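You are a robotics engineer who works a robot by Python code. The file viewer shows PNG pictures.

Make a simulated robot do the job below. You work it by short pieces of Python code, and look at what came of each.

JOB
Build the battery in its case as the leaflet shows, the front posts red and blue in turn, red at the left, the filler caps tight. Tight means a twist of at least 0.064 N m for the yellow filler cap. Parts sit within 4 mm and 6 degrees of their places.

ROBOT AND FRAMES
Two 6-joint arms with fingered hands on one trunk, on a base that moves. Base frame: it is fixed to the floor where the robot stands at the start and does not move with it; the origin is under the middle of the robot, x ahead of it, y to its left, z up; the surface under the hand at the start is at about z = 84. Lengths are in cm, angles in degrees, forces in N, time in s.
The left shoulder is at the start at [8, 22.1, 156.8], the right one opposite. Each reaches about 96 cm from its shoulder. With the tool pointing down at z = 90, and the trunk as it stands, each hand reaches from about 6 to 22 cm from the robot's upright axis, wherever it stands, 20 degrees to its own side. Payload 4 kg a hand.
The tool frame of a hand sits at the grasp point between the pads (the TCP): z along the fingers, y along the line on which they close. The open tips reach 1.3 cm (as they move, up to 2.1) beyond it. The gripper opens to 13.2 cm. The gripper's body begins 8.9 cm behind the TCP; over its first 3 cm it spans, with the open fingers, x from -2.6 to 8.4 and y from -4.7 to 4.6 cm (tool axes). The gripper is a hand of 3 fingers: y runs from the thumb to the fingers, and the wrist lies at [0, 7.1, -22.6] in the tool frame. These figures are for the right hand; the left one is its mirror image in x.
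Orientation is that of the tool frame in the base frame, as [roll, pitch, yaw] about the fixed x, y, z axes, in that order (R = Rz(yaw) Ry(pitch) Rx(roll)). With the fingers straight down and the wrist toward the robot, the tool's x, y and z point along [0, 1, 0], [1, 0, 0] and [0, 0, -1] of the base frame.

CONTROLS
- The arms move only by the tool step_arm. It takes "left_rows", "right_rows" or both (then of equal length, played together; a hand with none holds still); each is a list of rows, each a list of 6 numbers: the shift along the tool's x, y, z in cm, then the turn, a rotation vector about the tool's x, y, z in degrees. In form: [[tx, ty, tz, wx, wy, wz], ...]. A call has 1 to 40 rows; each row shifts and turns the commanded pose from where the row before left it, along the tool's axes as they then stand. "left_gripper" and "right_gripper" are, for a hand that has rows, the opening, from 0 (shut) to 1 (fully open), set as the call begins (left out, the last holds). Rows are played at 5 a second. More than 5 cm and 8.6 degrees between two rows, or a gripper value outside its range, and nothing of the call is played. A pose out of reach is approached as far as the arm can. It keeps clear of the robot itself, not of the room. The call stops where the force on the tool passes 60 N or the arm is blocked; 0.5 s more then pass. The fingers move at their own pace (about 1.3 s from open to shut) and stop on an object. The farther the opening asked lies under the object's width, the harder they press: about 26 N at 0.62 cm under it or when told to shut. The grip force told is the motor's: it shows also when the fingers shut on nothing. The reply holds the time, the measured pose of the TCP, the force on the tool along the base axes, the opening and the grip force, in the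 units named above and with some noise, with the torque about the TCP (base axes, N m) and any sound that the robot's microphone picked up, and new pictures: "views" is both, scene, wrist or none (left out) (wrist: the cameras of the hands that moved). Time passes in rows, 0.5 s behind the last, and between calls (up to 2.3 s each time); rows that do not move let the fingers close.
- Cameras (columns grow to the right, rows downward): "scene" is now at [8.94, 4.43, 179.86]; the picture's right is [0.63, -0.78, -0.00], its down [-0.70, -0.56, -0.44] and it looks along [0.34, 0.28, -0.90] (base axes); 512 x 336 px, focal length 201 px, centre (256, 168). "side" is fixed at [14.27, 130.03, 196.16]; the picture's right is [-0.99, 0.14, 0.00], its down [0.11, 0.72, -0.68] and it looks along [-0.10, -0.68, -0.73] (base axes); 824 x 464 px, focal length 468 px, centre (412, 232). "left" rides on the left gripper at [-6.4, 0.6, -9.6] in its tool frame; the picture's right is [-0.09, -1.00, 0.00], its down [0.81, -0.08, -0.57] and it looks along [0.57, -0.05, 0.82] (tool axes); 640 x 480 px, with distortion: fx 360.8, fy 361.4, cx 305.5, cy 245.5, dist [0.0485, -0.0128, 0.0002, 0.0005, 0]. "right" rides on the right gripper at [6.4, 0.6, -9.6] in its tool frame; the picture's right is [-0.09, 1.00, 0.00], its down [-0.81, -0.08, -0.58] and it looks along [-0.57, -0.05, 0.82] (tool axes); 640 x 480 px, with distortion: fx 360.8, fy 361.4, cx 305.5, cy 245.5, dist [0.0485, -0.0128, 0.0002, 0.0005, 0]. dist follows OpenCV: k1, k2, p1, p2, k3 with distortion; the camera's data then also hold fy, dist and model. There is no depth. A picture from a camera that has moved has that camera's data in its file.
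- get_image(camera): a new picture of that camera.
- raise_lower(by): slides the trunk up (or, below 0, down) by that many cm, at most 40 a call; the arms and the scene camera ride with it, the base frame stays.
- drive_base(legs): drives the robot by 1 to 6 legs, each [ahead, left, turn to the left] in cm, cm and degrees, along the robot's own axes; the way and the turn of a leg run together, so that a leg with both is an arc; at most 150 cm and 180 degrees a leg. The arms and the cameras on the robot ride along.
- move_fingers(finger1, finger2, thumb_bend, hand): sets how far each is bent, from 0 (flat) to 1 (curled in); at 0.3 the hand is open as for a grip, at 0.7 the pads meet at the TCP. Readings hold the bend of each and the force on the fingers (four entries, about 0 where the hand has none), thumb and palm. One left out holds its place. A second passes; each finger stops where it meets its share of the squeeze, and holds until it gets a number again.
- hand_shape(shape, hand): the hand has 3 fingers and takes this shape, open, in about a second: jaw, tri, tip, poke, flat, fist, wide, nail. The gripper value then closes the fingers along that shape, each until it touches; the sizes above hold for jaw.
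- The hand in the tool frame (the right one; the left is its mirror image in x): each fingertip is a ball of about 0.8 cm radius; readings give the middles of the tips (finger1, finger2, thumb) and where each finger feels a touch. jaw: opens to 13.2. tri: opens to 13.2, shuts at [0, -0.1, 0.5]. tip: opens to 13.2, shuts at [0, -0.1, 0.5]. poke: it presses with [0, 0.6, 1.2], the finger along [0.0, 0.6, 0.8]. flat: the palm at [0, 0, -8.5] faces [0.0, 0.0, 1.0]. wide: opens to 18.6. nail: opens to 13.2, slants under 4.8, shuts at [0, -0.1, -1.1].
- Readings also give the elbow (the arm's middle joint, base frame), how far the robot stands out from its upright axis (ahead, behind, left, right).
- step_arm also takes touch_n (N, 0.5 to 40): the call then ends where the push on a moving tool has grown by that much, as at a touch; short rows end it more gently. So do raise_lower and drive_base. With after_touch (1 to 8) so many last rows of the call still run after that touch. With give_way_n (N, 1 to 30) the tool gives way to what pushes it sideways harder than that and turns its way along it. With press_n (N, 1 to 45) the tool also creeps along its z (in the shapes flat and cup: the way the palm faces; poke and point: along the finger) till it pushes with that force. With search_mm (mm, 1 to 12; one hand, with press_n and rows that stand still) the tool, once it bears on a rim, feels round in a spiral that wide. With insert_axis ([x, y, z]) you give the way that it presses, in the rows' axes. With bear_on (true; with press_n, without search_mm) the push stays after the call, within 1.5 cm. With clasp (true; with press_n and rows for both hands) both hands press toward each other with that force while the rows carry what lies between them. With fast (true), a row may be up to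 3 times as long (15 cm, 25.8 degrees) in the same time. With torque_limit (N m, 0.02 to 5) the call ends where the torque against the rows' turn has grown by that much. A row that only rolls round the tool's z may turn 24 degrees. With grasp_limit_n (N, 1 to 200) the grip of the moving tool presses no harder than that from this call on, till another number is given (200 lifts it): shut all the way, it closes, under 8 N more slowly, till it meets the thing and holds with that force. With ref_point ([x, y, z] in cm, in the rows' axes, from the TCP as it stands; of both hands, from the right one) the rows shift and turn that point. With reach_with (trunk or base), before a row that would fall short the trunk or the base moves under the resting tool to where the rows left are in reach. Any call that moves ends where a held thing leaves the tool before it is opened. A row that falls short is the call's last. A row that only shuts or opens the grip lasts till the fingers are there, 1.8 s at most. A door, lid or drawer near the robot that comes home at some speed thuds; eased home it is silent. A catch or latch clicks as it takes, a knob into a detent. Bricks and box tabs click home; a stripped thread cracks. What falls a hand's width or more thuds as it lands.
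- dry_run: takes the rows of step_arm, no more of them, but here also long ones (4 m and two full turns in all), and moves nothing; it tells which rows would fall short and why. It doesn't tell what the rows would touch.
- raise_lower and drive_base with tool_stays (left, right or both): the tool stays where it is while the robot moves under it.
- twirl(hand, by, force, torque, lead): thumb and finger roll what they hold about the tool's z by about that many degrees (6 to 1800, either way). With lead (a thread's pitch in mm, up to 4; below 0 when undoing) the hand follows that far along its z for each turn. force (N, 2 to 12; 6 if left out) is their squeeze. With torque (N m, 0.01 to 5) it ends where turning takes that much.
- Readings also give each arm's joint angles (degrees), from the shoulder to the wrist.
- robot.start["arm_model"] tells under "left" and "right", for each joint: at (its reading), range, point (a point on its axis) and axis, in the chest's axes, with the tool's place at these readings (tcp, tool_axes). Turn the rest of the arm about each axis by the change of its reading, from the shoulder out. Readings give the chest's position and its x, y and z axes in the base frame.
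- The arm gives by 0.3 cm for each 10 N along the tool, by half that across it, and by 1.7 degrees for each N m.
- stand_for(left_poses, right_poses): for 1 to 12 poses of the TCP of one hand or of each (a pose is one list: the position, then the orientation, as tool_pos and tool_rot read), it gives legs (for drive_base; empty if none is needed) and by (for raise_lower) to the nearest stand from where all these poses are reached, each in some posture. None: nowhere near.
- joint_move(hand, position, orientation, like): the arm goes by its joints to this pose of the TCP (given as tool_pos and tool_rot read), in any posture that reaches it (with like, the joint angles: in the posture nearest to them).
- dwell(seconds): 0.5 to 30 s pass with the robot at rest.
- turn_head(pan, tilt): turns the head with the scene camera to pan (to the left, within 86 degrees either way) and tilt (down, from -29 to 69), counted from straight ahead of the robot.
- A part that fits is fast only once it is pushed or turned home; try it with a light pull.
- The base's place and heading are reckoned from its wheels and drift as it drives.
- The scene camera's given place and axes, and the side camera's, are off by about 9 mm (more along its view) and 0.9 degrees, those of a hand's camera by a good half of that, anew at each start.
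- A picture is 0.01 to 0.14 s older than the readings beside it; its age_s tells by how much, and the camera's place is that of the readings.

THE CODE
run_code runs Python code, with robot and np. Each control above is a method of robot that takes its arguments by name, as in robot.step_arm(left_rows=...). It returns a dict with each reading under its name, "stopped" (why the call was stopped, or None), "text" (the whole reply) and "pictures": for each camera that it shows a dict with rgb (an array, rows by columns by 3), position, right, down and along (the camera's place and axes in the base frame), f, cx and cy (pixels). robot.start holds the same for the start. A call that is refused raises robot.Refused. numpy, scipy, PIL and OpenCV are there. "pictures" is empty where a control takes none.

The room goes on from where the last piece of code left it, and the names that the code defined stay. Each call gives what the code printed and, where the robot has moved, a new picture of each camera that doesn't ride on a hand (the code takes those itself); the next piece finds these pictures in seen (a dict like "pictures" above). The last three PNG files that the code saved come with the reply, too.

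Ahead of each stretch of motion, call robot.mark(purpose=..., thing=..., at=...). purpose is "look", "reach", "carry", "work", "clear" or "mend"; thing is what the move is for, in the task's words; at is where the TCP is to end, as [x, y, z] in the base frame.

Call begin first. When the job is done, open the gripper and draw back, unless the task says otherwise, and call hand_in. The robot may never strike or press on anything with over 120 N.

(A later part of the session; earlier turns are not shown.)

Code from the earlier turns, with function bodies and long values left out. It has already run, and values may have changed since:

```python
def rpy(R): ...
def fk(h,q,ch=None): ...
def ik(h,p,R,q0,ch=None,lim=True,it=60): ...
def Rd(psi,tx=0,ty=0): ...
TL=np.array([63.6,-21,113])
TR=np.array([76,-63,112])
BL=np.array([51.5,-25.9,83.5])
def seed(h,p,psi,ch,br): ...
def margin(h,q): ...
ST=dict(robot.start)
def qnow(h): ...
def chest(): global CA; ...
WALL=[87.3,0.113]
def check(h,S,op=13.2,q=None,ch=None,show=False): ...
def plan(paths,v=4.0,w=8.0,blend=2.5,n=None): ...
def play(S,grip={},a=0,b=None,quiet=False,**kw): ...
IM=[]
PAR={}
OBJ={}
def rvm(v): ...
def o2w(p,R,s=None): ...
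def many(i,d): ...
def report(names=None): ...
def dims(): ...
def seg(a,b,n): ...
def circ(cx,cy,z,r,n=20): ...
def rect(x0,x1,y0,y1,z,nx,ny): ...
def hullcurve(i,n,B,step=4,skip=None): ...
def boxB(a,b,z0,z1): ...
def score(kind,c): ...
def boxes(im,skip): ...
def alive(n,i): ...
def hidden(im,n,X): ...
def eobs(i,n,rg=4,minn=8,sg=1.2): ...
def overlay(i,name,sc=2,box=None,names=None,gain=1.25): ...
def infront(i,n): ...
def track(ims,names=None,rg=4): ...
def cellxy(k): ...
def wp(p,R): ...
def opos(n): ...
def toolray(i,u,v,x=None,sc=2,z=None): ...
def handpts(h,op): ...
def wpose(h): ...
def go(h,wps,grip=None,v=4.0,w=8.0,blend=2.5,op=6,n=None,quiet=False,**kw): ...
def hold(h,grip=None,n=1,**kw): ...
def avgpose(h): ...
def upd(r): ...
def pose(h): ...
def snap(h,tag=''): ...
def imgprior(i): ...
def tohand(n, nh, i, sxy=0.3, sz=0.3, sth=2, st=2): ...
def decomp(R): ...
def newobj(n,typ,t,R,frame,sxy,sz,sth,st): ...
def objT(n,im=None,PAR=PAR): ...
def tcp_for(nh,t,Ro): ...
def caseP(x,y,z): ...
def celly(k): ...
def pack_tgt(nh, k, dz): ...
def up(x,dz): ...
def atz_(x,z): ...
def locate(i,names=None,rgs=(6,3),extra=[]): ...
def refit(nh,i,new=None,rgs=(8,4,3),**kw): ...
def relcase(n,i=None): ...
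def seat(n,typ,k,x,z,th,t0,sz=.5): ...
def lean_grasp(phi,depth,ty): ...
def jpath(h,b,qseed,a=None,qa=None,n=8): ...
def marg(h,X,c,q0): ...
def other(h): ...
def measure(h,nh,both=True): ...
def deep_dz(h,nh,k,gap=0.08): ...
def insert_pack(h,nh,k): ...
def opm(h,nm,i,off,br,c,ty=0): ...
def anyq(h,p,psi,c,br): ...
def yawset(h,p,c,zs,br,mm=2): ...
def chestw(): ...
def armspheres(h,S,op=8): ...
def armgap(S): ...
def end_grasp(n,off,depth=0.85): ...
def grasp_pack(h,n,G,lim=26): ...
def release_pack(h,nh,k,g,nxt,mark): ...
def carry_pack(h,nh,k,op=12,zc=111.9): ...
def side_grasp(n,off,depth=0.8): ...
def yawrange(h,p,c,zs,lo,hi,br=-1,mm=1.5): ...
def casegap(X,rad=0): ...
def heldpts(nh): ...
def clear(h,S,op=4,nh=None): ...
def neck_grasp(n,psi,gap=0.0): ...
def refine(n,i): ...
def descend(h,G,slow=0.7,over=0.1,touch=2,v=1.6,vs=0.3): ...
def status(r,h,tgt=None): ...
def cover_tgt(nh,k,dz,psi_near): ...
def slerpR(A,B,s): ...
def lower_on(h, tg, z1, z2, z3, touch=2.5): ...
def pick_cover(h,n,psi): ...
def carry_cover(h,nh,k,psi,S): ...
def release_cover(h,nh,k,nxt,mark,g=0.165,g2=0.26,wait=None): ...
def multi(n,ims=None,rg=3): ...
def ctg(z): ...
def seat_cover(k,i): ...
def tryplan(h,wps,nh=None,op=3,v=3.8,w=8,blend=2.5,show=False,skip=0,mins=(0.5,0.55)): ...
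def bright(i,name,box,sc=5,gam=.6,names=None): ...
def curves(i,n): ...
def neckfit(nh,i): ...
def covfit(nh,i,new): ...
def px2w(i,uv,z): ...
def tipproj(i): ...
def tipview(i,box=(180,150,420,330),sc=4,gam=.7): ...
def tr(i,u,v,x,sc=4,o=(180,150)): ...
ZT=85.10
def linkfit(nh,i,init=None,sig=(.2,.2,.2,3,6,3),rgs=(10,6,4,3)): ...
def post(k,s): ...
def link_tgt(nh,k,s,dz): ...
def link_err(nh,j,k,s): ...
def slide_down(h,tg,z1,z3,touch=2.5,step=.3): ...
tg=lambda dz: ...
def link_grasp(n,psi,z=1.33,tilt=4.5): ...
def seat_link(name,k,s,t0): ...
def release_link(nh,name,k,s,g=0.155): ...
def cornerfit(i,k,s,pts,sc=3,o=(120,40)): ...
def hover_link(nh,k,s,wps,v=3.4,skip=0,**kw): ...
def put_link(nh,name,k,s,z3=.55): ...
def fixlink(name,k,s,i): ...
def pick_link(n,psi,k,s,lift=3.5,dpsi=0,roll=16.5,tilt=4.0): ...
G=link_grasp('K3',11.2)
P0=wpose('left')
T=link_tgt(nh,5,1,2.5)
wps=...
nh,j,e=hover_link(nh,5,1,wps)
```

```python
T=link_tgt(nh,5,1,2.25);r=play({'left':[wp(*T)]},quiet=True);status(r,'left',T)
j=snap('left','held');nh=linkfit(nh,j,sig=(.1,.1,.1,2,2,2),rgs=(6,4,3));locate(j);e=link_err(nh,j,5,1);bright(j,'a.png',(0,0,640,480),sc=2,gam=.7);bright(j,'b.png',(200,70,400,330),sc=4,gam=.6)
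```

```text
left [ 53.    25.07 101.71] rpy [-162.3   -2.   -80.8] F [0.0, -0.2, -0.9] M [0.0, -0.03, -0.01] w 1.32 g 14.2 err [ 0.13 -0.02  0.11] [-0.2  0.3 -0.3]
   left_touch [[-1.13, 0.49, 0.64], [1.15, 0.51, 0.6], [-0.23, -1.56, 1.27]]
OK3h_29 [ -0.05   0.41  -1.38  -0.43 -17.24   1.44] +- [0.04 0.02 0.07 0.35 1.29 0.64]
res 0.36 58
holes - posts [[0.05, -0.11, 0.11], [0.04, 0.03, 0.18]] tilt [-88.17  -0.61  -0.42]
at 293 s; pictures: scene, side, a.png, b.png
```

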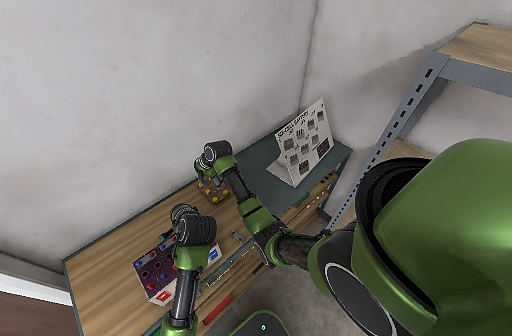

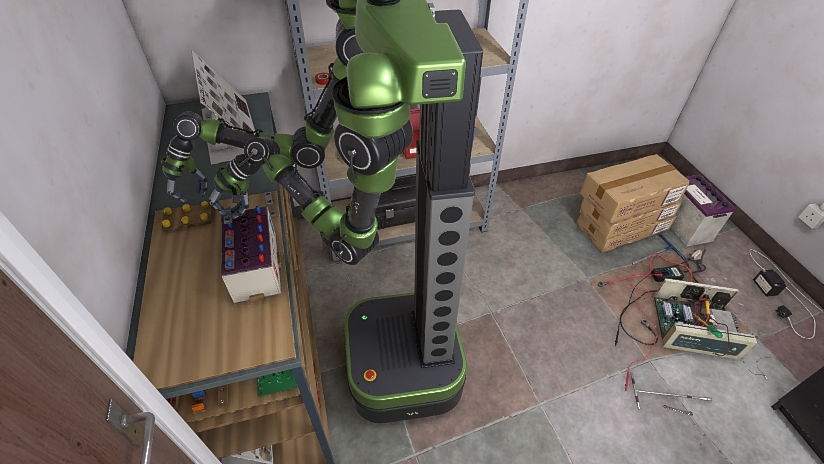

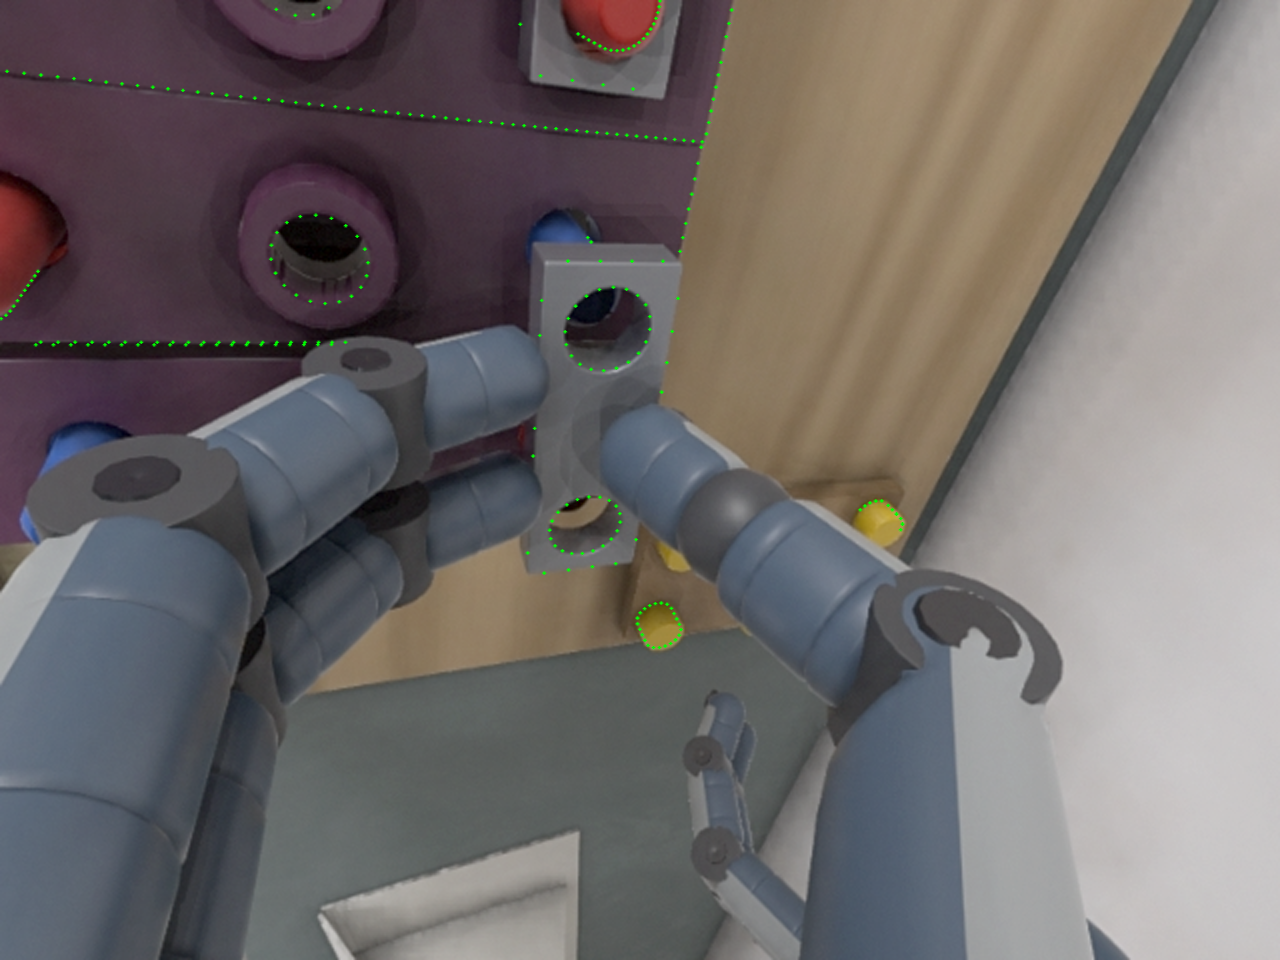

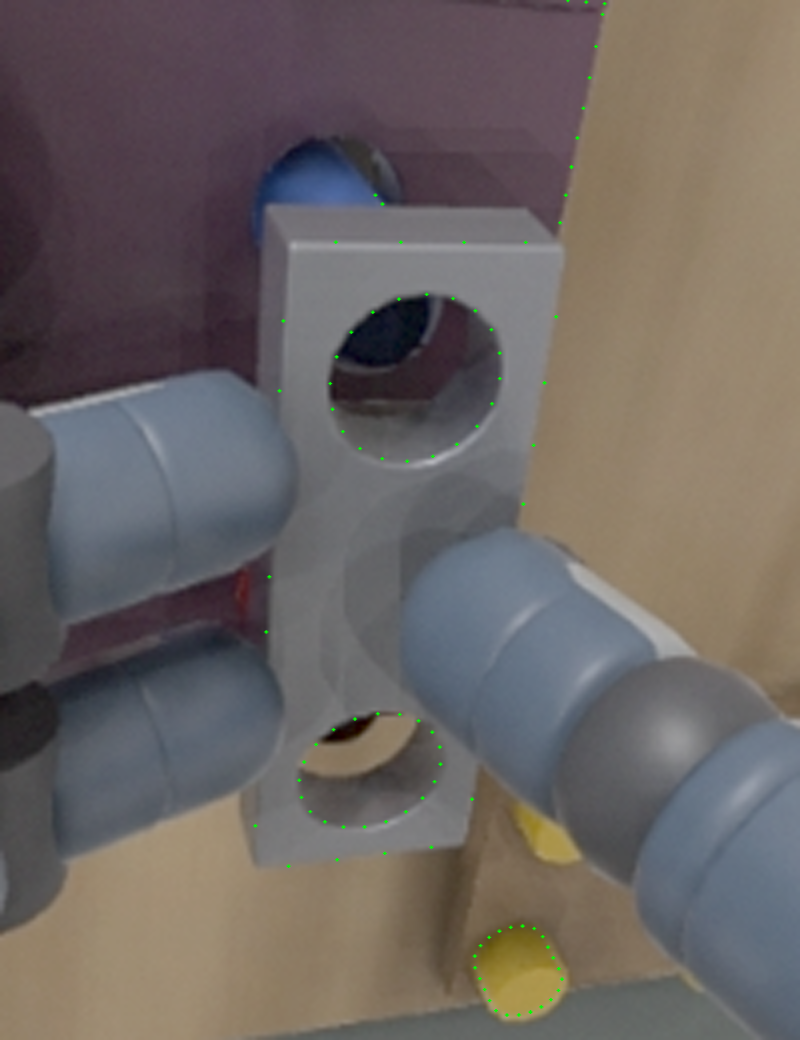

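```python
def put_link(nh,name,k,s,z3=.55,z1=(2.38,2.25),off=(0,0)):
    d=caseP(off[0],off[1],0)-caseP(0,0,0)
    def tg(dz):
        p,R=link_tgt(nh,k,s,dz);return p+d,R
    zs=list(z1)+list(np.linspace(2.0,z3,6))
    r=play({'left':[wp(*tg(z)) for z in zs]},quiet=True,touch_n=2.5);status(r,'left',tg(z3));err=wpose('left')[0][2]-tg(z3)[0][2];print(err,ST['left_finger forces'])
    if err>.6 or ST['left_width']<.9: raise Exception('link not down')
    return release_link(nh,name,k,s)
i=put_link(nh,'L56',5,1,z1=(2.17,),off=(-.03,.04),z3=.6);bright(i,'a.png',(120,40,440,330),sc=3,gam=.7)
```

```text
left [ 53.01  25.23 100.13] rpy [-162.5   -1.2  -80.8] F [-0.3, 0.0, -1.7] M [0.05, 0.06, 0.01] w 1.32 g 14.0 err [0.12 0.11 0.16] [ 0.2 -0.2 -0. ]
   left_touch [[-1.09, 0.46, 0.68], [1.2, 0.51, 0.66], [-0.17, -1.56, 1.34]]
0.16181698310302295 [5.6, 5.2, 0.0, 0.0, 11.2, 0.1]
left [ 52.92  25.2  102.91] rpy [-162.4   -1.3  -80.8] F [1.1, -0.8, 0.0] M [-0.01, -0.01, -0.03] w 1.91 g 0.0
OL56 [ 53.7   25.2   98.23 -81.31   0.38  -0.02] +- [0.06 0.05 0.15 0.57 1.67 1.66]
L56 [ 4.2  -8.06 13.01] [-88.52   0.38  -0.06]
at 296 s; pictures: scene, side, a.png
```

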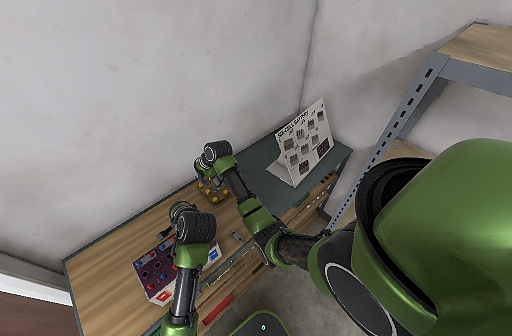

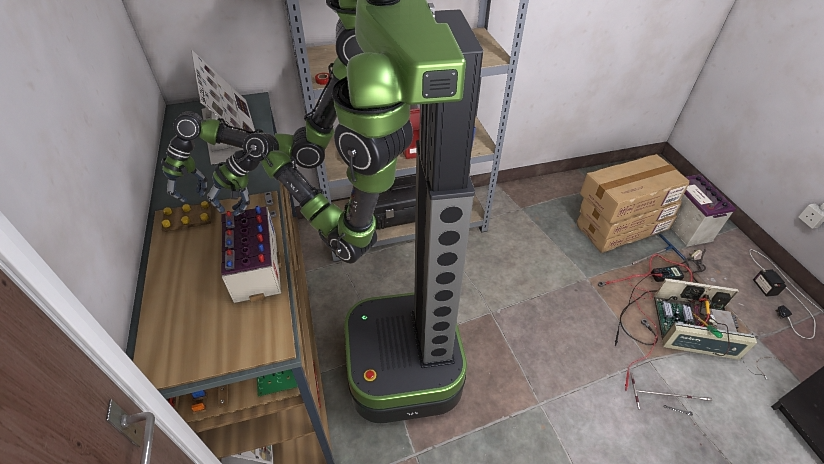

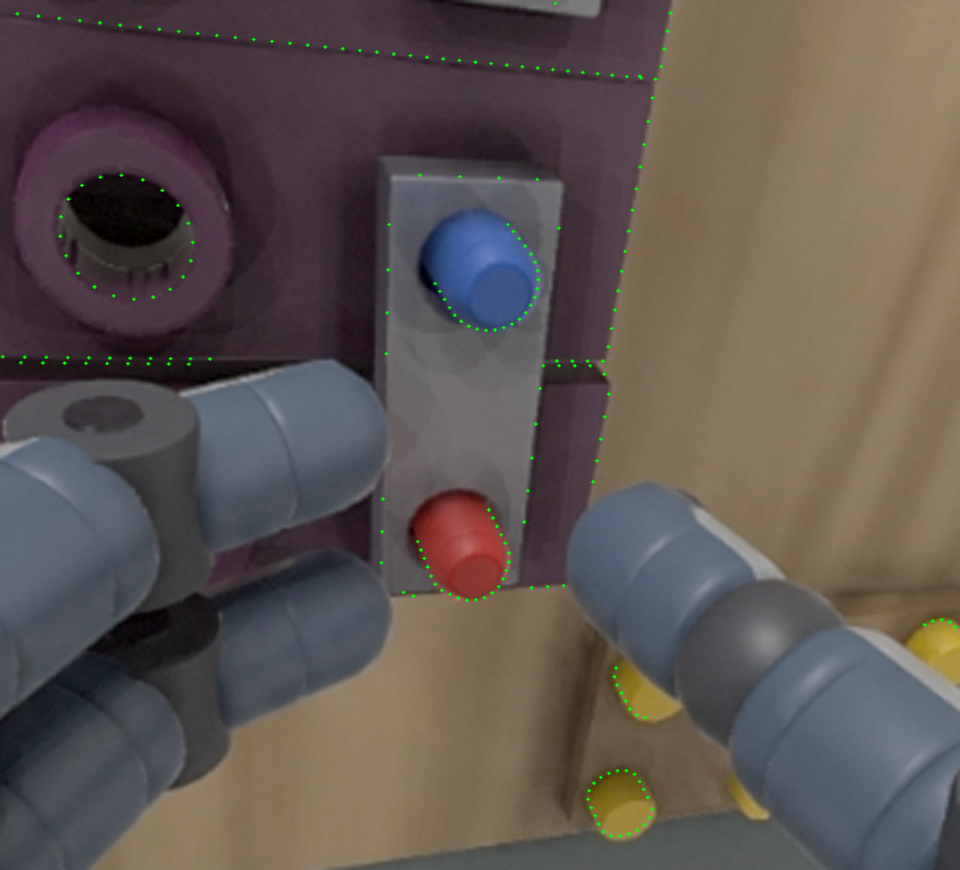

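```python
print(BL,TL,TR,WALL,opos('K1'),opos('K2'))
def mg(h,X,dzt=0,q0=None):
    p,R=wp(*X);ch=chest();ch=(ch[0]+np.array([0,0,dzt]),ch[1]) if isinstance(ch,tuple) else ch+np.array([0,0,dzt])
    q,e=ik(h,p+[-.3,-.1,.25],R,qnow(h) if q0 is None else np.array(q0,float),ch,lim=False,it=80);return (round(margin(h,q),1) if e<.1 else -99),np.round(q)
for dzt in (0,3,5,7,9,12):
    G1=link_grasp('K1',opos('K1')[1]-180,tilt=4);G2=link_grasp('K2',opos('K2')[1],tilt=4)
    print(dzt,mg('left',G1,dzt),mg('left',G2,dzt,[-50,40,50,-50,-105,-40]),mg('left',up(G2,2),dzt,[-50,40,50,-50,-105,-40]))
```

```text
[ 51.5 -25.9  83.5] [ 63.6 -21.  113. ] [ 76 -63 112] [88.0, 0.14] (array([46.54,  2.3 , 85.22]), np.float64(100.64493758872021)) (array([46.64, 11.01, 85.22]), np.float64(16.021149803425214))
0 (np.float64(38.5), array([ -62.,   34.,   54.,  -43.,  -76., -101.])) (np.float64(-3.2), array([ -53.,   47.,   31.,  -17., -118.,  -24.])) (np.float64(-8.4), array([ -53.,   45.,   38.,  -18., -123.,  -26.]))
3 (np.float64(43.0), array([-62.,  36.,  46., -44., -72., -97.])) (-99, array([ -53.,   49.,   21.,  -16., -111.,  -22.])) (np.float64(0.4), array([ -53.,   49.,   25.,  -16., -115.,  -23.]))
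5 (np.float64(37.7), array([-62.,  37.,  40., -45., -69., -93.])) (-99, array([ -53.,   51.,   14.,  -15., -106.,  -21.])) (-99, array([ -53.,   49.,   21.,  -16., -111.,  -22.]))
7 (np.float64(28.8), array([-62.,  40.,  31., -47., -64., -89.])) (-99, array([-53.,  55.,   3., -15., -99., -18.])) (-99, array([ -53.,   51.,   14.,  -15., -106.,  -21.]))
9 (-99, array([-62.,  47.,  15., -51., -58., -80.])) (-99, array([ -53.,   51.,   10.,  -15., -101.,  -19.])) (-99, array([-53.,  55.,   3., -15., -99., -18.]))
12 (-99, array([-62.,  54.,  -5., -57., -49., -69.])) (-99, array([-53.,  49.,  10., -14., -98., -18.])) (-99, array([ -53.,   50.,   10.,  -15., -100.,  -19.]))
at 296 s; pictures: none, as the robot has not moved
```

```python
for dzt in (0,1.5,2.5,3.5):
    print(dzt,[(psi,[float(mg('left',up(link_grasp('K2',psi,tilt=3.5),z),dzt,[-53,45,38,-20,-110,-35])[0]) for z in(0,1)]) for psi in (16,10,5,0,-5,-10)])
# left arm spheres along its jobs
def sph(h,X,q0,dzt=0,op=4):
    p,R=wp(*X);ch=chest()+[0,0,dzt];q,e=ik(h,p+[-.3,-.1,.25],R,np.array(q0,float),ch,lim=False,it=60);pts=fk(h,q,ch)[2];H=handpts(h,op)
    A=[np.r_[p+R@x[:3],x[3]] for x in H]+[np.r_[pts[2]+(pts[4]-pts[2])*s,6.5 if s<.4 else 5] for s in np.linspace(0,1,7)]+[np.r_[pts[1]+(pts[2]-pts[1])*s,6.5] for s in(.3,.65)]
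    return np.array(A),(margin(h,q) if e<.1 else -99),q
G1=link_grasp('K1',-79.4,tilt=4);G2=link_grasp('K2',3,tilt=4)
LS=np.vstack([sph('left',X,q0)[0] for X,q0 in [(G1,[-62,34,54,-43,-76,-101]),(up(G1,8),[-62,34,54,-43,-76,-101]),(G2,[-53,45,38,-20,-110,-35]),((G2[0]+[0,0,8],Rd(-30)),[-53,45,38,-20,-110,-35]),(wpose('left'),qnow('left'))]])
lf=np.array([BL+(TL-BL)*s+(TR-TL)*u for s in np.linspace(0,1,12) for u in np.linspace(0,1,12)])
res=[]
for x in (40,48,56,64,70,75):
  for y in (0,-5,-10,-15,-20,-25):
    for z in (97,105,113,121):
      for psi in (-80,-65,-50):
        A,m,q=sph('right',(np.array([x,y,z]),Rd(psi)),qnow('right'),op=6)
        if m<3: continue
        g=(np.linalg.norm(A[:,None,:3]-LS[None,:,:3],axis=2)-A[:,None,3]-LS[None,:,3]).min();l=(np.linalg.norm(A[:,None,:3]-lf[None],axis=2)-A[:,None,3]).min()
        w=((WALL[0]-WALL[1]*A[:,1]-A[:,0])-A[:,3]).min();sp=(np.hypot(A[:,0]-32,A[:,1]+37)-A[:,3]).min()
        res.append((round(min(g,l,w,sp-2),1),x,y,z,psi,round(m),round(g,1),round(l,1),round(w,1),round(sp,1)))
res.sort(reverse=True)
for x in res[:25]: print([float(v) for v in x])
```

```text
0 [(16, [-3.6, -6.2]), (10, [-3.2, -5.5]), (5, [-2.5, -4.7]), (0, [-1.7, -3.7]), (-5, [-0.6, -2.5]), (-10, [0.7, -1.1])]
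1.5 [(16, [1.6, -2.1]), (10, [1.2, -1.9]), (5, [1.3, -1.3]), (0, [1.8, -0.6]), (-5, [2.6, 0.4]), (-10, [3.6, 1.6])]
2.5 [(16, [8.4, 1.6]), (10, [5.4, 1.2]), (5, [4.7, 1.3]), (0, [4.6, 1.8]), (-5, [5.0, 2.6]), (-10, [5.8, 3.6])]
3.5 [(16, [-99.0, 8.4]), (10, [-99.0, 5.4]), (5, [10.7, 4.7]), (0, [8.2, 4.6]), (-5, [7.9, 5.0]), (-10, [8.3, 5.8])]
[8.7, 75.0, -25.0, 121.0, -50.0, 18.0, 9.2, 8.7, 10.7, 19.5]
[6.6, 75.0, -25.0, 121.0, -65.0, 22.0, 6.6, 8.9, 10.1, 20.0]
[6.2, 40.0, -20.0, 97.0, -80.0, 17.0, 6.2, 12.1, 44.1, 9.6]
[5.9, 40.0, -20.0, 97.0, -65.0, 8.0, 6.0, 12.9, 44.4, 7.9]
[5.6, 40.0, -20.0, 105.0, -80.0, 5.0, 5.6, 14.6, 44.1, 9.6]
[5.0, 40.0, -15.0, 97.0, -65.0, 10.0, 5.0, 15.7, 43.7, 12.9]
[4.8, 70.0, -25.0, 121.0, -50.0, 9.0, 4.8, 7.1, 15.7, 17.9]
[4.8, 40.0, -15.0, 105.0, -80.0, 6.0, 4.8, 16.4, 43.4, 14.6]
[4.7, 75.0, -20.0, 121.0, -50.0, 14.0, 4.7, 9.6, 10.0, 22.1]
[4.7, 75.0, -25.0, 121.0, -80.0, 26.0, 4.7, 8.8, 9.8, 20.8]
[4.5, 40.0, -15.0, 97.0, -80.0, 19.0, 4.5, 14.6, 43.4, 14.6]
[4.1, 48.0, -25.0, 105.0, -65.0, 5.0, 4.1, 7.2, 37.1, 6.9]
[4.0, 48.0, -25.0, 97.0, -65.0, 14.0, 4.0, 4.1, 37.1, 6.9]
[3.9, 75.0, -25.0, 113.0, -50.0, 24.0, 6.0, 3.9, 10.7, 19.6]
[3.9, 48.0, -25.0, 97.0, -50.0, 6.0, 3.9, 5.0, 37.7, 6.7]
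[3.8, 75.0, -25.0, 105.0, -50.0, 29.0, 4.9, 3.8, 10.7, 19.6]
[3.6, 48.0, -25.0, 105.0, -80.0, 12.0, 3.6, 7.0, 36.8, 7.8]
[3.6, 48.0, -25.0, 97.0, -80.0, 22.0, 3.6, 3.7, 36.8, 7.8]
[3.3, 75.0, -25.0, 113.0, -65.0, 29.0, 3.3, 4.0, 10.1, 20.1]
[3.1, 70.0, -25.0, 121.0, -65.0, 14.0, 3.1, 6.9, 15.1, 18.3]
[2.7, 75.0, -20.0, 121.0, -65.0, 19.0, 2.7, 9.7, 9.4, 22.7]
[2.6, 40.0, -25.0, 105.0, -80.0, 5.0, 6.8, 14.2, 44.8, 4.6]
[2.6, 40.0, -25.0, 97.0, -80.0, 15.0, 6.7, 11.1, 44.8, 4.6]
[2.4, 48.0, -20.0, 97.0, -50.0, 7.0, 2.4, 7.7, 37.0, 10.1]
[2.3, 48.0, -20.0, 97.0, -65.0, 15.0, 2.3, 6.7, 36.4, 10.7]
at 296 s; pictures: none, as the robot has not moved
```

```python
def mq(h,X,dzt,br):
    p,R=wp(*X);ch=chest()+[0,0,dzt];psi=rpy(R)[2];q0,rel=seed(h,p,psi,ch,br)
    q,e=ik(h,p+[-.3,-.1,.25],R,q0,ch,lim=False,it=80);return (round(float(margin(h,q)),1) if e<.15 else -99),np.round(q).astype(int).tolist()
rl=lambda psi,t:Rd(psi)@rvm(np.array([t,0,0.]))
print(qnow('right'))
for dzt in (0,3,6,9,12,15):
    o=[mq('right',(np.array([46.54,2.3,z]),rl(100.6,4)),dzt,1) for z in(86.4,88)]+[mq('right',(np.array([46.64,11,z]),rl(196,4)),dzt,1) for z in(86.4,)]
    o+=[mq('right',(caseP(-4.7,y,z),rl(277,17)),dzt,1) for y in(3.99,-3.99) for z in(17.5,)]
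    print(dzt,o)
```

```text
[  2.3  22.7  90.8  23.2 -80.5 145.8]
0 [(-26.9, [6, 9, 91, -18, -142, -26]), (-29.4, [6, 10, 93, -19, -144, -27]), (14.0, [-18, -4, 107, -45, -101, -97]), (19.1, [-54, -1, 128, -38, -83, -144]), (11.0, [-42, -9, 136, -30, -77, -151])]
3 [(-22.2, [6, 9, 86, -16, -137, -23]), (-24.7, [6, 9, 89, -17, -140, -25]), (17.5, [-18, -5, 102, -44, -97, -93]), (22.3, [-54, -4, 125, -39, -78, -140]), (14.4, [-42, -12, 133, -31, -72, -148])]
6 [(-17.2, [6, 10, 81, -15, -132, -22]), (-19.9, [6, 9, 84, -16, -135, -23]), (21.1, [-18, -4, 97, -44, -94, -90]), (25.8, [-54, -5, 121, -40, -74, -137]), (18.1, [-42, -14, 129, -32, -68, -145])]
9 [(-12.1, [6, 10, 75, -14, -127, -20]), (-14.9, [6, 10, 78, -14, -130, -21]), (24.7, [-18, -4, 91, -44, -90, -86]), (29.6, [-54, -7, 117, -41, -70, -133]), (22.1, [-42, -15, 125, -33, -63, -142])]
12 [(-6.7, [6, 12, 68, -13, -122, -18]), (-9.7, [6, 11, 72, -13, -125, -19]), (28.4, [-18, -3, 85, -44, -87, -83]), (33.7, [-54, -8, 113, -42, -66, -129]), (26.5, [-42, -16, 121, -35, -59, -139])]
15 [(-0.8, [6, 14, 60, -12, -116, -17]), (-4.0, [6, 12, 64, -13, -119, -18]), (32.2, [-18, -2, 79, -44, -83, -79]), (38.3, [-54, -8, 109, -44, -63, -126]), (31.1, [-42, -16, 116, -37, -54, -135])]
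at 296 s; pictures: none, as the robot has not moved
```

```python
def mq2(h,X,d,br):
    p,R=wp(*X);ch=chest()+np.array(d,float);psi=rpy(R)[2];q0,rel=seed(h,p,psi,ch,br)
    q,e=ik(h,p+[-.3,-.1,.25],R,q0,ch,lim=False,it=50);return (round(float(margin(h,q)),1) if e<.15 else -99)
def rng(p,zs,d,lo=-170,hi=-30):
    ok=[psi for psi in range(lo,hi,5) if all(mq2('right',(np.array([p[0],p[1],z]),Rd(psi)),d,1)>2 for z in zs)];return (min(ok),max(ok)) if ok else None
for d in [(2,-17,0),(2,-21,0),(3,-21,2),(3,-25,0),(3,-25,-2),(4,-23,1)]:
    o=[mq2('right',(np.array([46.54,2.3,z]),rl(-79.4,t)),d,1) for z,t in((86.4,4),(90,16))]+[mq2('right',(np.array([46.64,11,86.4]),rl(196,4)),d,1)]
    o+=[mq2('right',(caseP(-4.7,y,17.5),rl(277,17)),d,1) for y in(3.99,-3.99)]
    print(d,o,'caps',[rng(opos(c)[0],(87.5,91),d) for c in('c1','c3','c4','c6')],'necks',[rng(caseP(0,celly(k),0),(100.3,103),d) for k in(1,3,6)])
```

```text
(2, -17, 0) [4.5, 9.2, -1.1, 28.8, 29.4] caps [(-170, -80), (-120, -80), (-170, -85), (-130, -85)] necks [(-130, -45), (-125, -50), (-125, -65)]
(2, -21, 0) [12.6, 19.3, -2.8, 29.6, 29.3] caps [(-170, -75), (-100, -80), (-170, -85), (-120, -85)] necks [(-150, -45), (-125, -50), (-125, -60)]
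(3, -21, 2) [14.8, 22.9, -1.2, 30.6, 30.6] caps [(-170, -75), (-100, -80), (-170, -80), (-120, -85)] necks [(-150, -45), (-130, -50), (-125, -60)]
(3, -25, 0) [20.7, 25.6, -4.7, 30.0, 28.8] caps [(-170, -75), (-90, -75), (-170, -80), (-115, -80)] necks [(-125, -40), (-130, -45), (-120, -55)]
(3, -25, -2) [19.4, 22.6, -7.1, 28.1, 26.7] caps [(-170, -75), (-100, -75), (-170, -80), (-125, -80)] necks [(-130, -40), (-125, -45), (-120, -55)]
(4, -23, 1) [19.3, 24.8, -3.9, 29.3, 28.7] caps [(-170, -75), (-105, -75), (-170, -80), (-125, -80)] necks [(-140, -40), (-125, -45), (-120, -55)]
at 296 s; pictures: none, as the robot has not moved
```

```python
def link_grasp(n,psi,z=1.33,tilt=4.0):
    t,th=opos(n); R=Rd(psi)@rvm(np.array([tilt,0,0.])); return np.array([t[0],t[1],ZT+z])+Rd(psi)[:,1]*.06,R
G=link_grasp('K2',opos('K2')[1]+180)
q0=qnow('right');q1=np.array(mq('right',up(G,9),0,1)[1],float);print(q1)
for s in np.linspace(0,1,13):
    p,R,pts,_=fk('right',q0+(q1-q0)*s,chest());print(np.round(o2w(p,R)[0],1),np.round(R[:,2],2),np.round(pts[4],1),np.round(pts[2],1))
```

```text
[ -19.   -1.  119.  -48. -112. -108.]
[67.3 10.3 97.1] [ 0.  0. -1.] [ 61.3   6.  119.7] [ 28.4   7.  109.5]
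[67.5  7.2 96.8] [ 0.13 -0.26 -0.96] [ 60.1   7.6 119.3] [ 27.3   7.6 108.9]
[68.3  5.2 97.6] [ 0.29 -0.45 -0.84] [ 58.8   9.1 118.9] [ 26.1   8.1 108.3]
[69.2  4.4 98.9] [ 0.47 -0.53 -0.7 ] [ 57.5  10.5 118.6] [ 24.9   8.5 107.8]
[ 69.9   5.1 100.3] [ 0.64 -0.51 -0.57] [ 56.1  11.9 118.4] [ 23.6   8.8 107.3]
[ 70.    6.8 101.2] [ 0.78 -0.41 -0.48] [ 54.6  13.1 118.2] [ 22.4   9.1 106.9]
[ 69.3   9.1 101.3] [ 0.85 -0.25 -0.46] [ 53.2  14.3 118. ] [ 21.1   9.3 106.5]
[ 67.6  11.4 100.6] [ 0.86 -0.09 -0.51] [ 51.6  15.4 117.8] [ 19.8   9.4 106.2]
[64.8 13.3 99.3] [ 0.79  0.05 -0.61] [ 50.1  16.3 117.7] [ 18.5   9.4 105.8]
[61.  14.4 97.7] [ 0.66  0.13 -0.74] [ 48.5  17.2 117.7] [ 17.2   9.3 105.6]
[56.5 14.3 96.3] [ 0.47  0.13 -0.87] [ 46.8  18.  117.7] [ 15.9   9.2 105.4]
[51.4 13.3 95.5] [ 0.25  0.06 -0.97] [ 45.2  18.7 117.7] [ 14.7   8.9 105.2]
[46.2 11.4 95.7] [ 0.02 -0.06 -1.  ] [ 43.5  19.3 117.8] [ 13.4   8.6 105. ]
at 296 s; pictures: none, as the robot has not moved
```

```python
q1=np.array(mq('right',up(G,8),0,1)[1],float)
jw,qb=jpath('right',wp(*up(G,8)),q1,n=10);print(qb)
wr=[o2w(*x) for x in jw]+[up(G,2.0)]
SR=plan({'right':[wp(*x) for x in wr]},v=4,w=8.3,blend=2.5)['right']
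PL=wpose('left');LP=(np.array([40.,63.,99.]),Rd(-25))
SL=plan({'left':[wp(PL[0]+[-1,5,2.2],PL[1]),wp(np.array([44,50,105.]),slerpR(PL[1],LP[1],.6)),wp(*LP)]},v=4,w=8,blend=3)['left']
print(len(SR),len(SL));SL=SL+[SL[-1]]*(len(SR)-len(SL))
S={'left':SL,'right':SR}
print(check('right',SR,op=3.4),check('left',SL,op=2));print(clear('right',SR,3.4),clear('left',SL,2),armgap(S))
for dy in (0,-10,-19): print(mq2('left',LP,(2,dy,0),-1))
```

```text
[ -18.58   -1.5   117.61  -47.84 -110.49 -106.92]
36 13
{'margin': np.float64(4.9), 'dq': np.float64(8.5), 'zmin': np.float64(87.0), 'wall': np.float64(13.3), 'q': array([ -19.,   -4.,  110.,  -46., -103.,  -99.])} {'margin': np.float64(6.2), 'dq': np.float64(7.0), 'zmin': np.float64(97.7), 'wall': np.float64(27.1), 'q': array([   9.,  -11.,  136.,  -32.,  -98., -137.])}
(np.float64(1.1), None) (np.float64(2.2), None) (np.float64(7.9), np.float64(22.0))
8.2
13.3
9.1
at 296 s; pictures: none, as the robot has not moved
```

```python
robot.mark(purpose='reach',thing='link for front posts 2-3',at=list(np.round(wp(*G)[0],1)))
r=play(S,{'right':0.225},quiet=True);status(r,'right',wr[-1]);status(r,'left',LP);print(qnow('right'),qnow('left'),chestw())
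i=snap('right','overK2');locate(i,rgs=(10,6,3));refine('K2',i);print(wpose('right')[0],opos('K2'));overlay(i,'a.png',2)
```

```text
right [46.7  11.16 88.36] rpy [-175.8   -0.1 -164.1] F [0.6, 0.3, 0.1] M [-0.03, -0.01, 0.01] w 3.08 g 0.1 err [ 0.08  0.1  -0.07] [-0.2  0.  -0.1]
left [39.89 63.13 98.83] rpy [-180.    -0.2  -25.2] F [0.2, 0.9, -0.9] M [0.0, -0.05, 0.01] w 1.91 g 0.0 err [-0.11  0.13 -0.17] [-0.  -0.2 -0.2]
[ -18.8   -3.8  109.5  -45.7 -103.5  -98.7] [   9.8  -11.2  136.2  -31.9  -97.7 -137.6] [  2.84  29.8  142.44]
OK2 [46.65 11.01  0.   16.01 -0.    0.  ] +- [0.01 0.01 0.   0.2  0.01 0.01]
I103 [-0.14 -0.04  0.05 -0.02  0.01 -0.04] +- [0.01 0.01 0.02 0.07 0.06 0.05]
[46.56 11.13 88.41] (array([46.65, 11.01, 85.22]), np.float64(16.008163915309204))
at 304 s; pictures: scene, side, a.png
```

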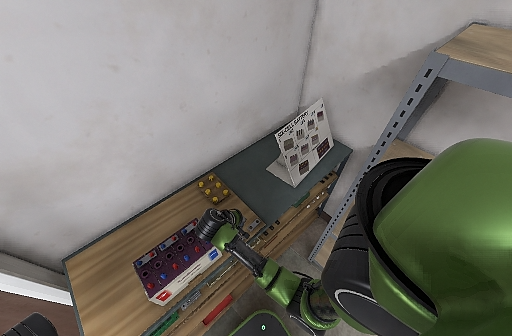

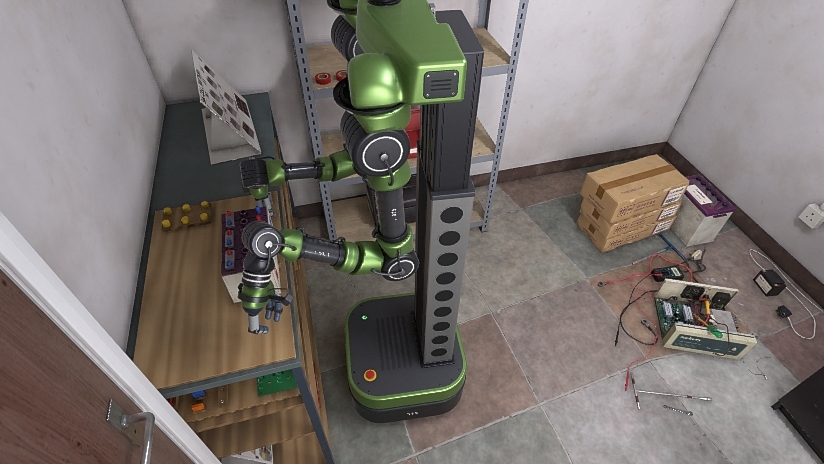

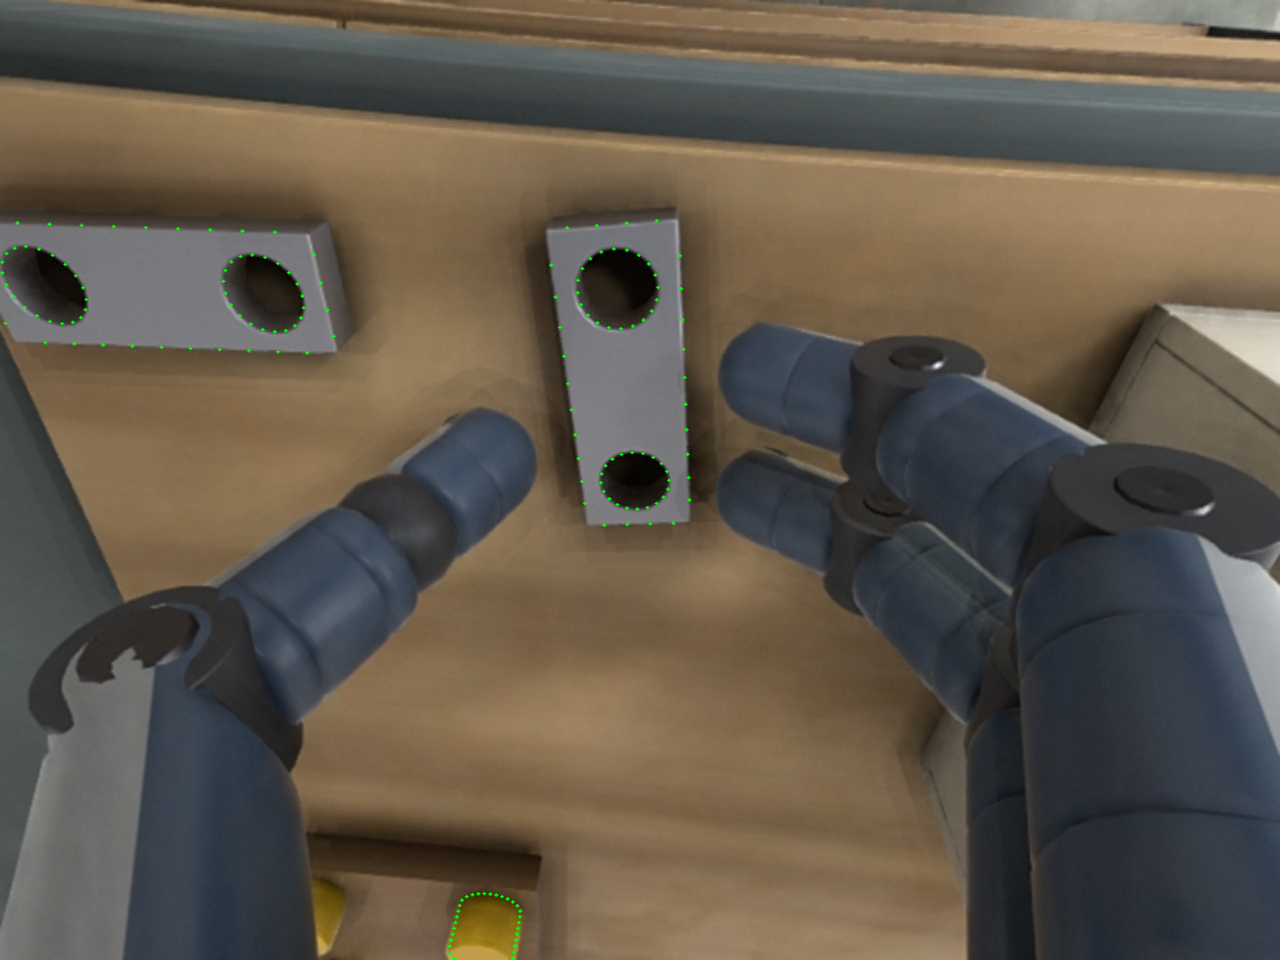

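```python
def pick_link(h,n,psi,k,s,lift=3.5,roll=4,dpsi=0,tilt=4.0):
    G=link_grasp(n,psi,z=1.47,tilt=tilt);R2=Rd(psi+dpsi)@rvm(np.array([roll,0,0.]))
    mk=lambda P:[wp(P[0]+[0,0,z],slerpR(P[1],R2,a)) for z,a in ((.3,0),(.8,0),(1.5,.15),(2.5,.55),(lift,1))]
    c=check(h,[wp(*G)]+mk(G),op=2);print(c);assert c['margin']>1
    r=go(h,[G],v=1.0,op=3)
    r=hold(h,0.0,7,press_n=8,grasp_limit_n=3);print(ST[h+'_fingertips'],ST[h+'_finger forces'])
    r=hold(h,0.0,3,press_n=8,grasp_limit_n=14);print(ST[h+'_fingertips'],ST[h+'_finger forces'])
    if ST[h+'_grip_force']<9: raise Exception('grip not closed')
    t,th=opos(n);OBJ[n]['t1']=len(IM);nh=n+'h'
    newobj(nh,'link',np.array([0,.15,-1.35]),rvm(np.array([-16.5,0,0.])),'tool',.2,.2,3,4);OBJ[nh].update(t0=len(IM),h=h,ref=len(IM))
    robot.mark(purpose='carry',thing='link for %s posts %d-%d'%('back' if s>0 else 'front',k,k+1),at=list(np.round(wp(*link_tgt(nh,k,s,.2))[0],1)))
    r=play({h:mk(wpose(h))},quiet=True);status(r,h);print(ST[h+'_fingertips'],ST[h+'_finger forces'])
    tp=np.array(ST[h+'_fingertips']);PAR['O'+nh][1]=-(tp[:2,1].mean()+tp[2,1])/2+.13
    j=snap(h,'lift'+n);nh=linkfit(nh,j,sig=(.3,.2,.2,3,6,3));overlay(j,'a.png',3,(160,60,460,320),names=[nh]);return nh,j
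nh,j=pick_link('right','K2',opos('K2')[1]+180,2,-1)
```

```text
{'margin': np.float64(9.4), 'dq': np.float64(2.5), 'zmin': np.float64(85.1), 'wall': np.float64(35.1), 'q': array([ -19.,   -3.,  112.,  -46., -106., -101.])}
right [46.78 11.1  86.5 ] rpy [-176.2    0.2 -164.2] F [0.3, -0.5, 1.2] M [0.0, -0.02, 0.03] w 3.14 g 0.0 err [ 0.15  0.03 -0.07] [ 0.2 -0.1 -0.2]
   right_touch [None, [-1.01, 2.16, 1.44], None]
right [46.83 11.09 86.54] rpy [-176.3    0.2 -164.1] F [-1.6, 1.2, 8.4] M [0.06, 0.1, 0.0] w 1.99 g 3.1
   right_mean force [-1.99, 0.54, 8.14]
   right_touch [[1.14, 1.47, 1.2], [-1.14, 1.44, 1.06], [0.0, -1.09, 0.72]]
[[1.24, 1.67, 0.53], [-1.22, 1.73, 0.47], [0.13, -1.8, 0.3]] [5.3, 3.3, 0.0, 0.0, 3.6, 0.0]
right [46.85 11.17 86.51] rpy [-176.1    0.3 -164.2] F [-0.6, -0.2, 7.9] M [-0.02, 0.02, -0.02] w 1.98 g 13.6
   right_mean force [-1.82, 0.36, 7.19]
   right_touch [[1.2, 1.1, 0.61], [-1.12, 1.18, 0.7], [0.03, -1.1, 0.66]]
[[1.16, 1.64, 0.43], [-1.2, 1.61, 0.41], [0.01, -1.65, 0.31]] [6.9, 7.3, 0.1, 0.0, 13.8, 0.1]
right [46.76 11.06 89.62] rpy [-176.    -0.2 -163.5] F [-0.1, 0.2, -1.7] M [0.03, 0.05, 0.0] w 1.46 g 14.3
   right_touch [[1.18, 0.79, 0.62], [-1.1, 0.73, 0.57], [0.0, -1.3, 1.27]]
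[[1.29, 1.35, 0.34], [-1.19, 1.32, 0.44], [-0.01, -1.28, 0.26]] [5.0, 5.5, 0.1, 0.0, 11.8, 0.1]
OK2h_30 [  0.09   0.09  -1.4   -1.04 -18.29  -0.03] +- [0.06 0.02 0.1  0.39 1.71 0.94]
res 0.42 55
at 310 s; pictures: scene, side, a.png
```

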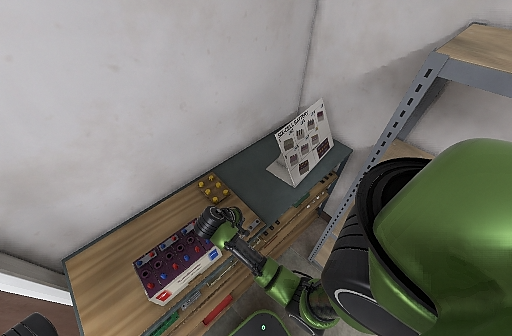

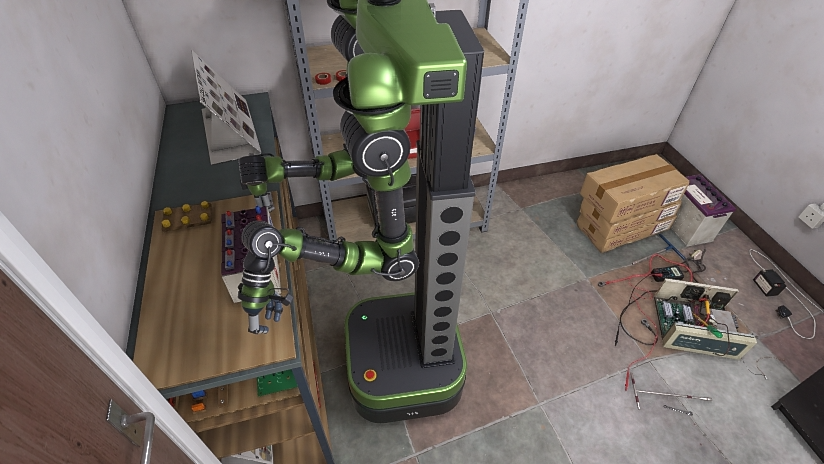

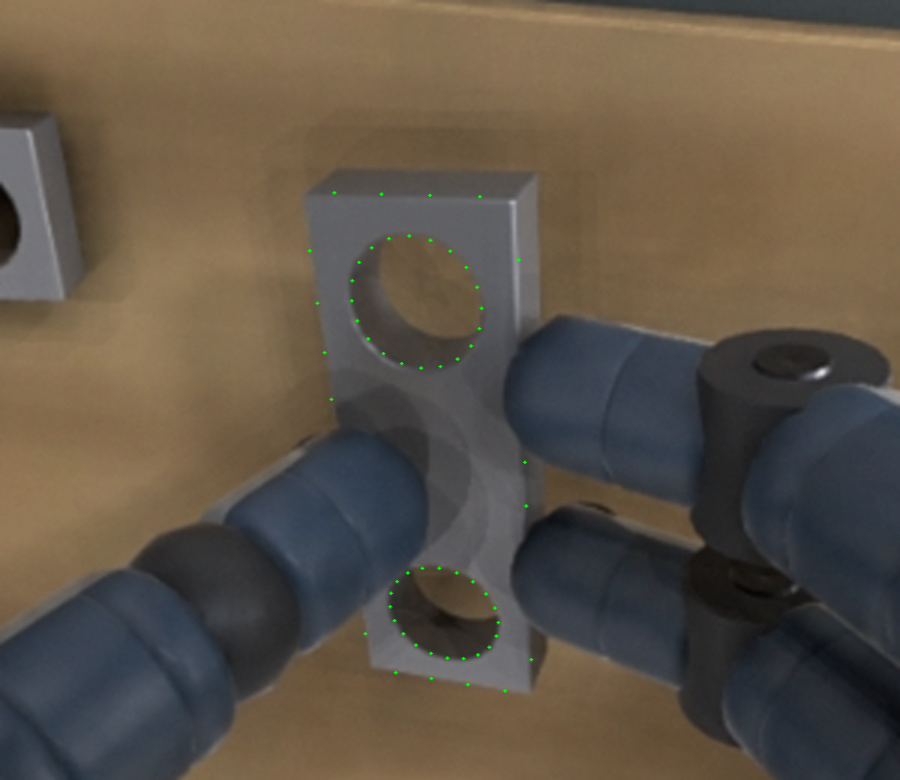

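```python
def hover_link(h,nh,k,s,wps,v=3.4,skip=0,**kw):
    S,c=tryplan(h,wps,nh,op=1.6,v=v,w=7.5,blend=3,mins=(.3,.3),skip=skip)
    r=play(S,quiet=True);status(r,h,wps[-1]);print(ST[h+'_fingertips'],ST[h+'_finger forces'])
    j=snap(h,'held');nh=linkfit(nh,j,sig=(.1,.1,.1,2,2,2),rgs=(6,4,3));locate(j);e=link_err(nh,j,k,s);bright(j,'a.png',(0,0,640,480),sc=2,gam=.7);bright(j,'b.png',(210,70,410,330),sc=4,gam=.6);return nh,j,e
P0=wpose('right');T=link_tgt(nh,2,-1,2.5)
wps=[(P0[0]+[0,.5,7],slerpR(P0[1],T[1],.35)),(np.array([45.8,17,103.6]),slerpR(P0[1],T[1],.75)),(T[0]+[.1,-1,1.2],T[1]),T]
nh,j,e=hover_link('right',nh,2,-1,wps)
```

```text
16 rows margin 6.9 wall 35.2 q [ -54.   -3.  128.  -38.  -79. -144.] case gap (hand, part) 0.9 0.5 arms 10.8 29.6
right [ 43.39  36.06 101.95] rpy [-161.6    0.1  -80.9] F [-0.4, 0.5, -1.1] M [0.0, 0.0, 0.0] w 1.33 g 14.1 err [ 0.1  -0.01 -0.02] [ 0.1 -0.1 -0.1]
   right_touch [[1.24, 0.72, 0.62], [-1.15, 0.78, 0.62], [0.05, -1.37, 1.26]]
[[1.18, 1.35, 0.53], [-1.22, 1.36, 0.48], [0.02, -1.19, 0.26]] [5.0, 5.2, 0.1, 0.1, 11.1, 0.0]
OK2h_31 [  0.1    0.08  -1.41  -0.67 -17.4   -0.36] +- [0.04 0.02 0.07 0.34 1.26 0.66]
res 0.41 54
holes - posts [[0.09, -0.05, 0.52], [0.12, -0.11, 0.56]] tilt [-88.71  -0.16  -1.  ]
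at 314 s; pictures: scene, side, a.png, b.png
```

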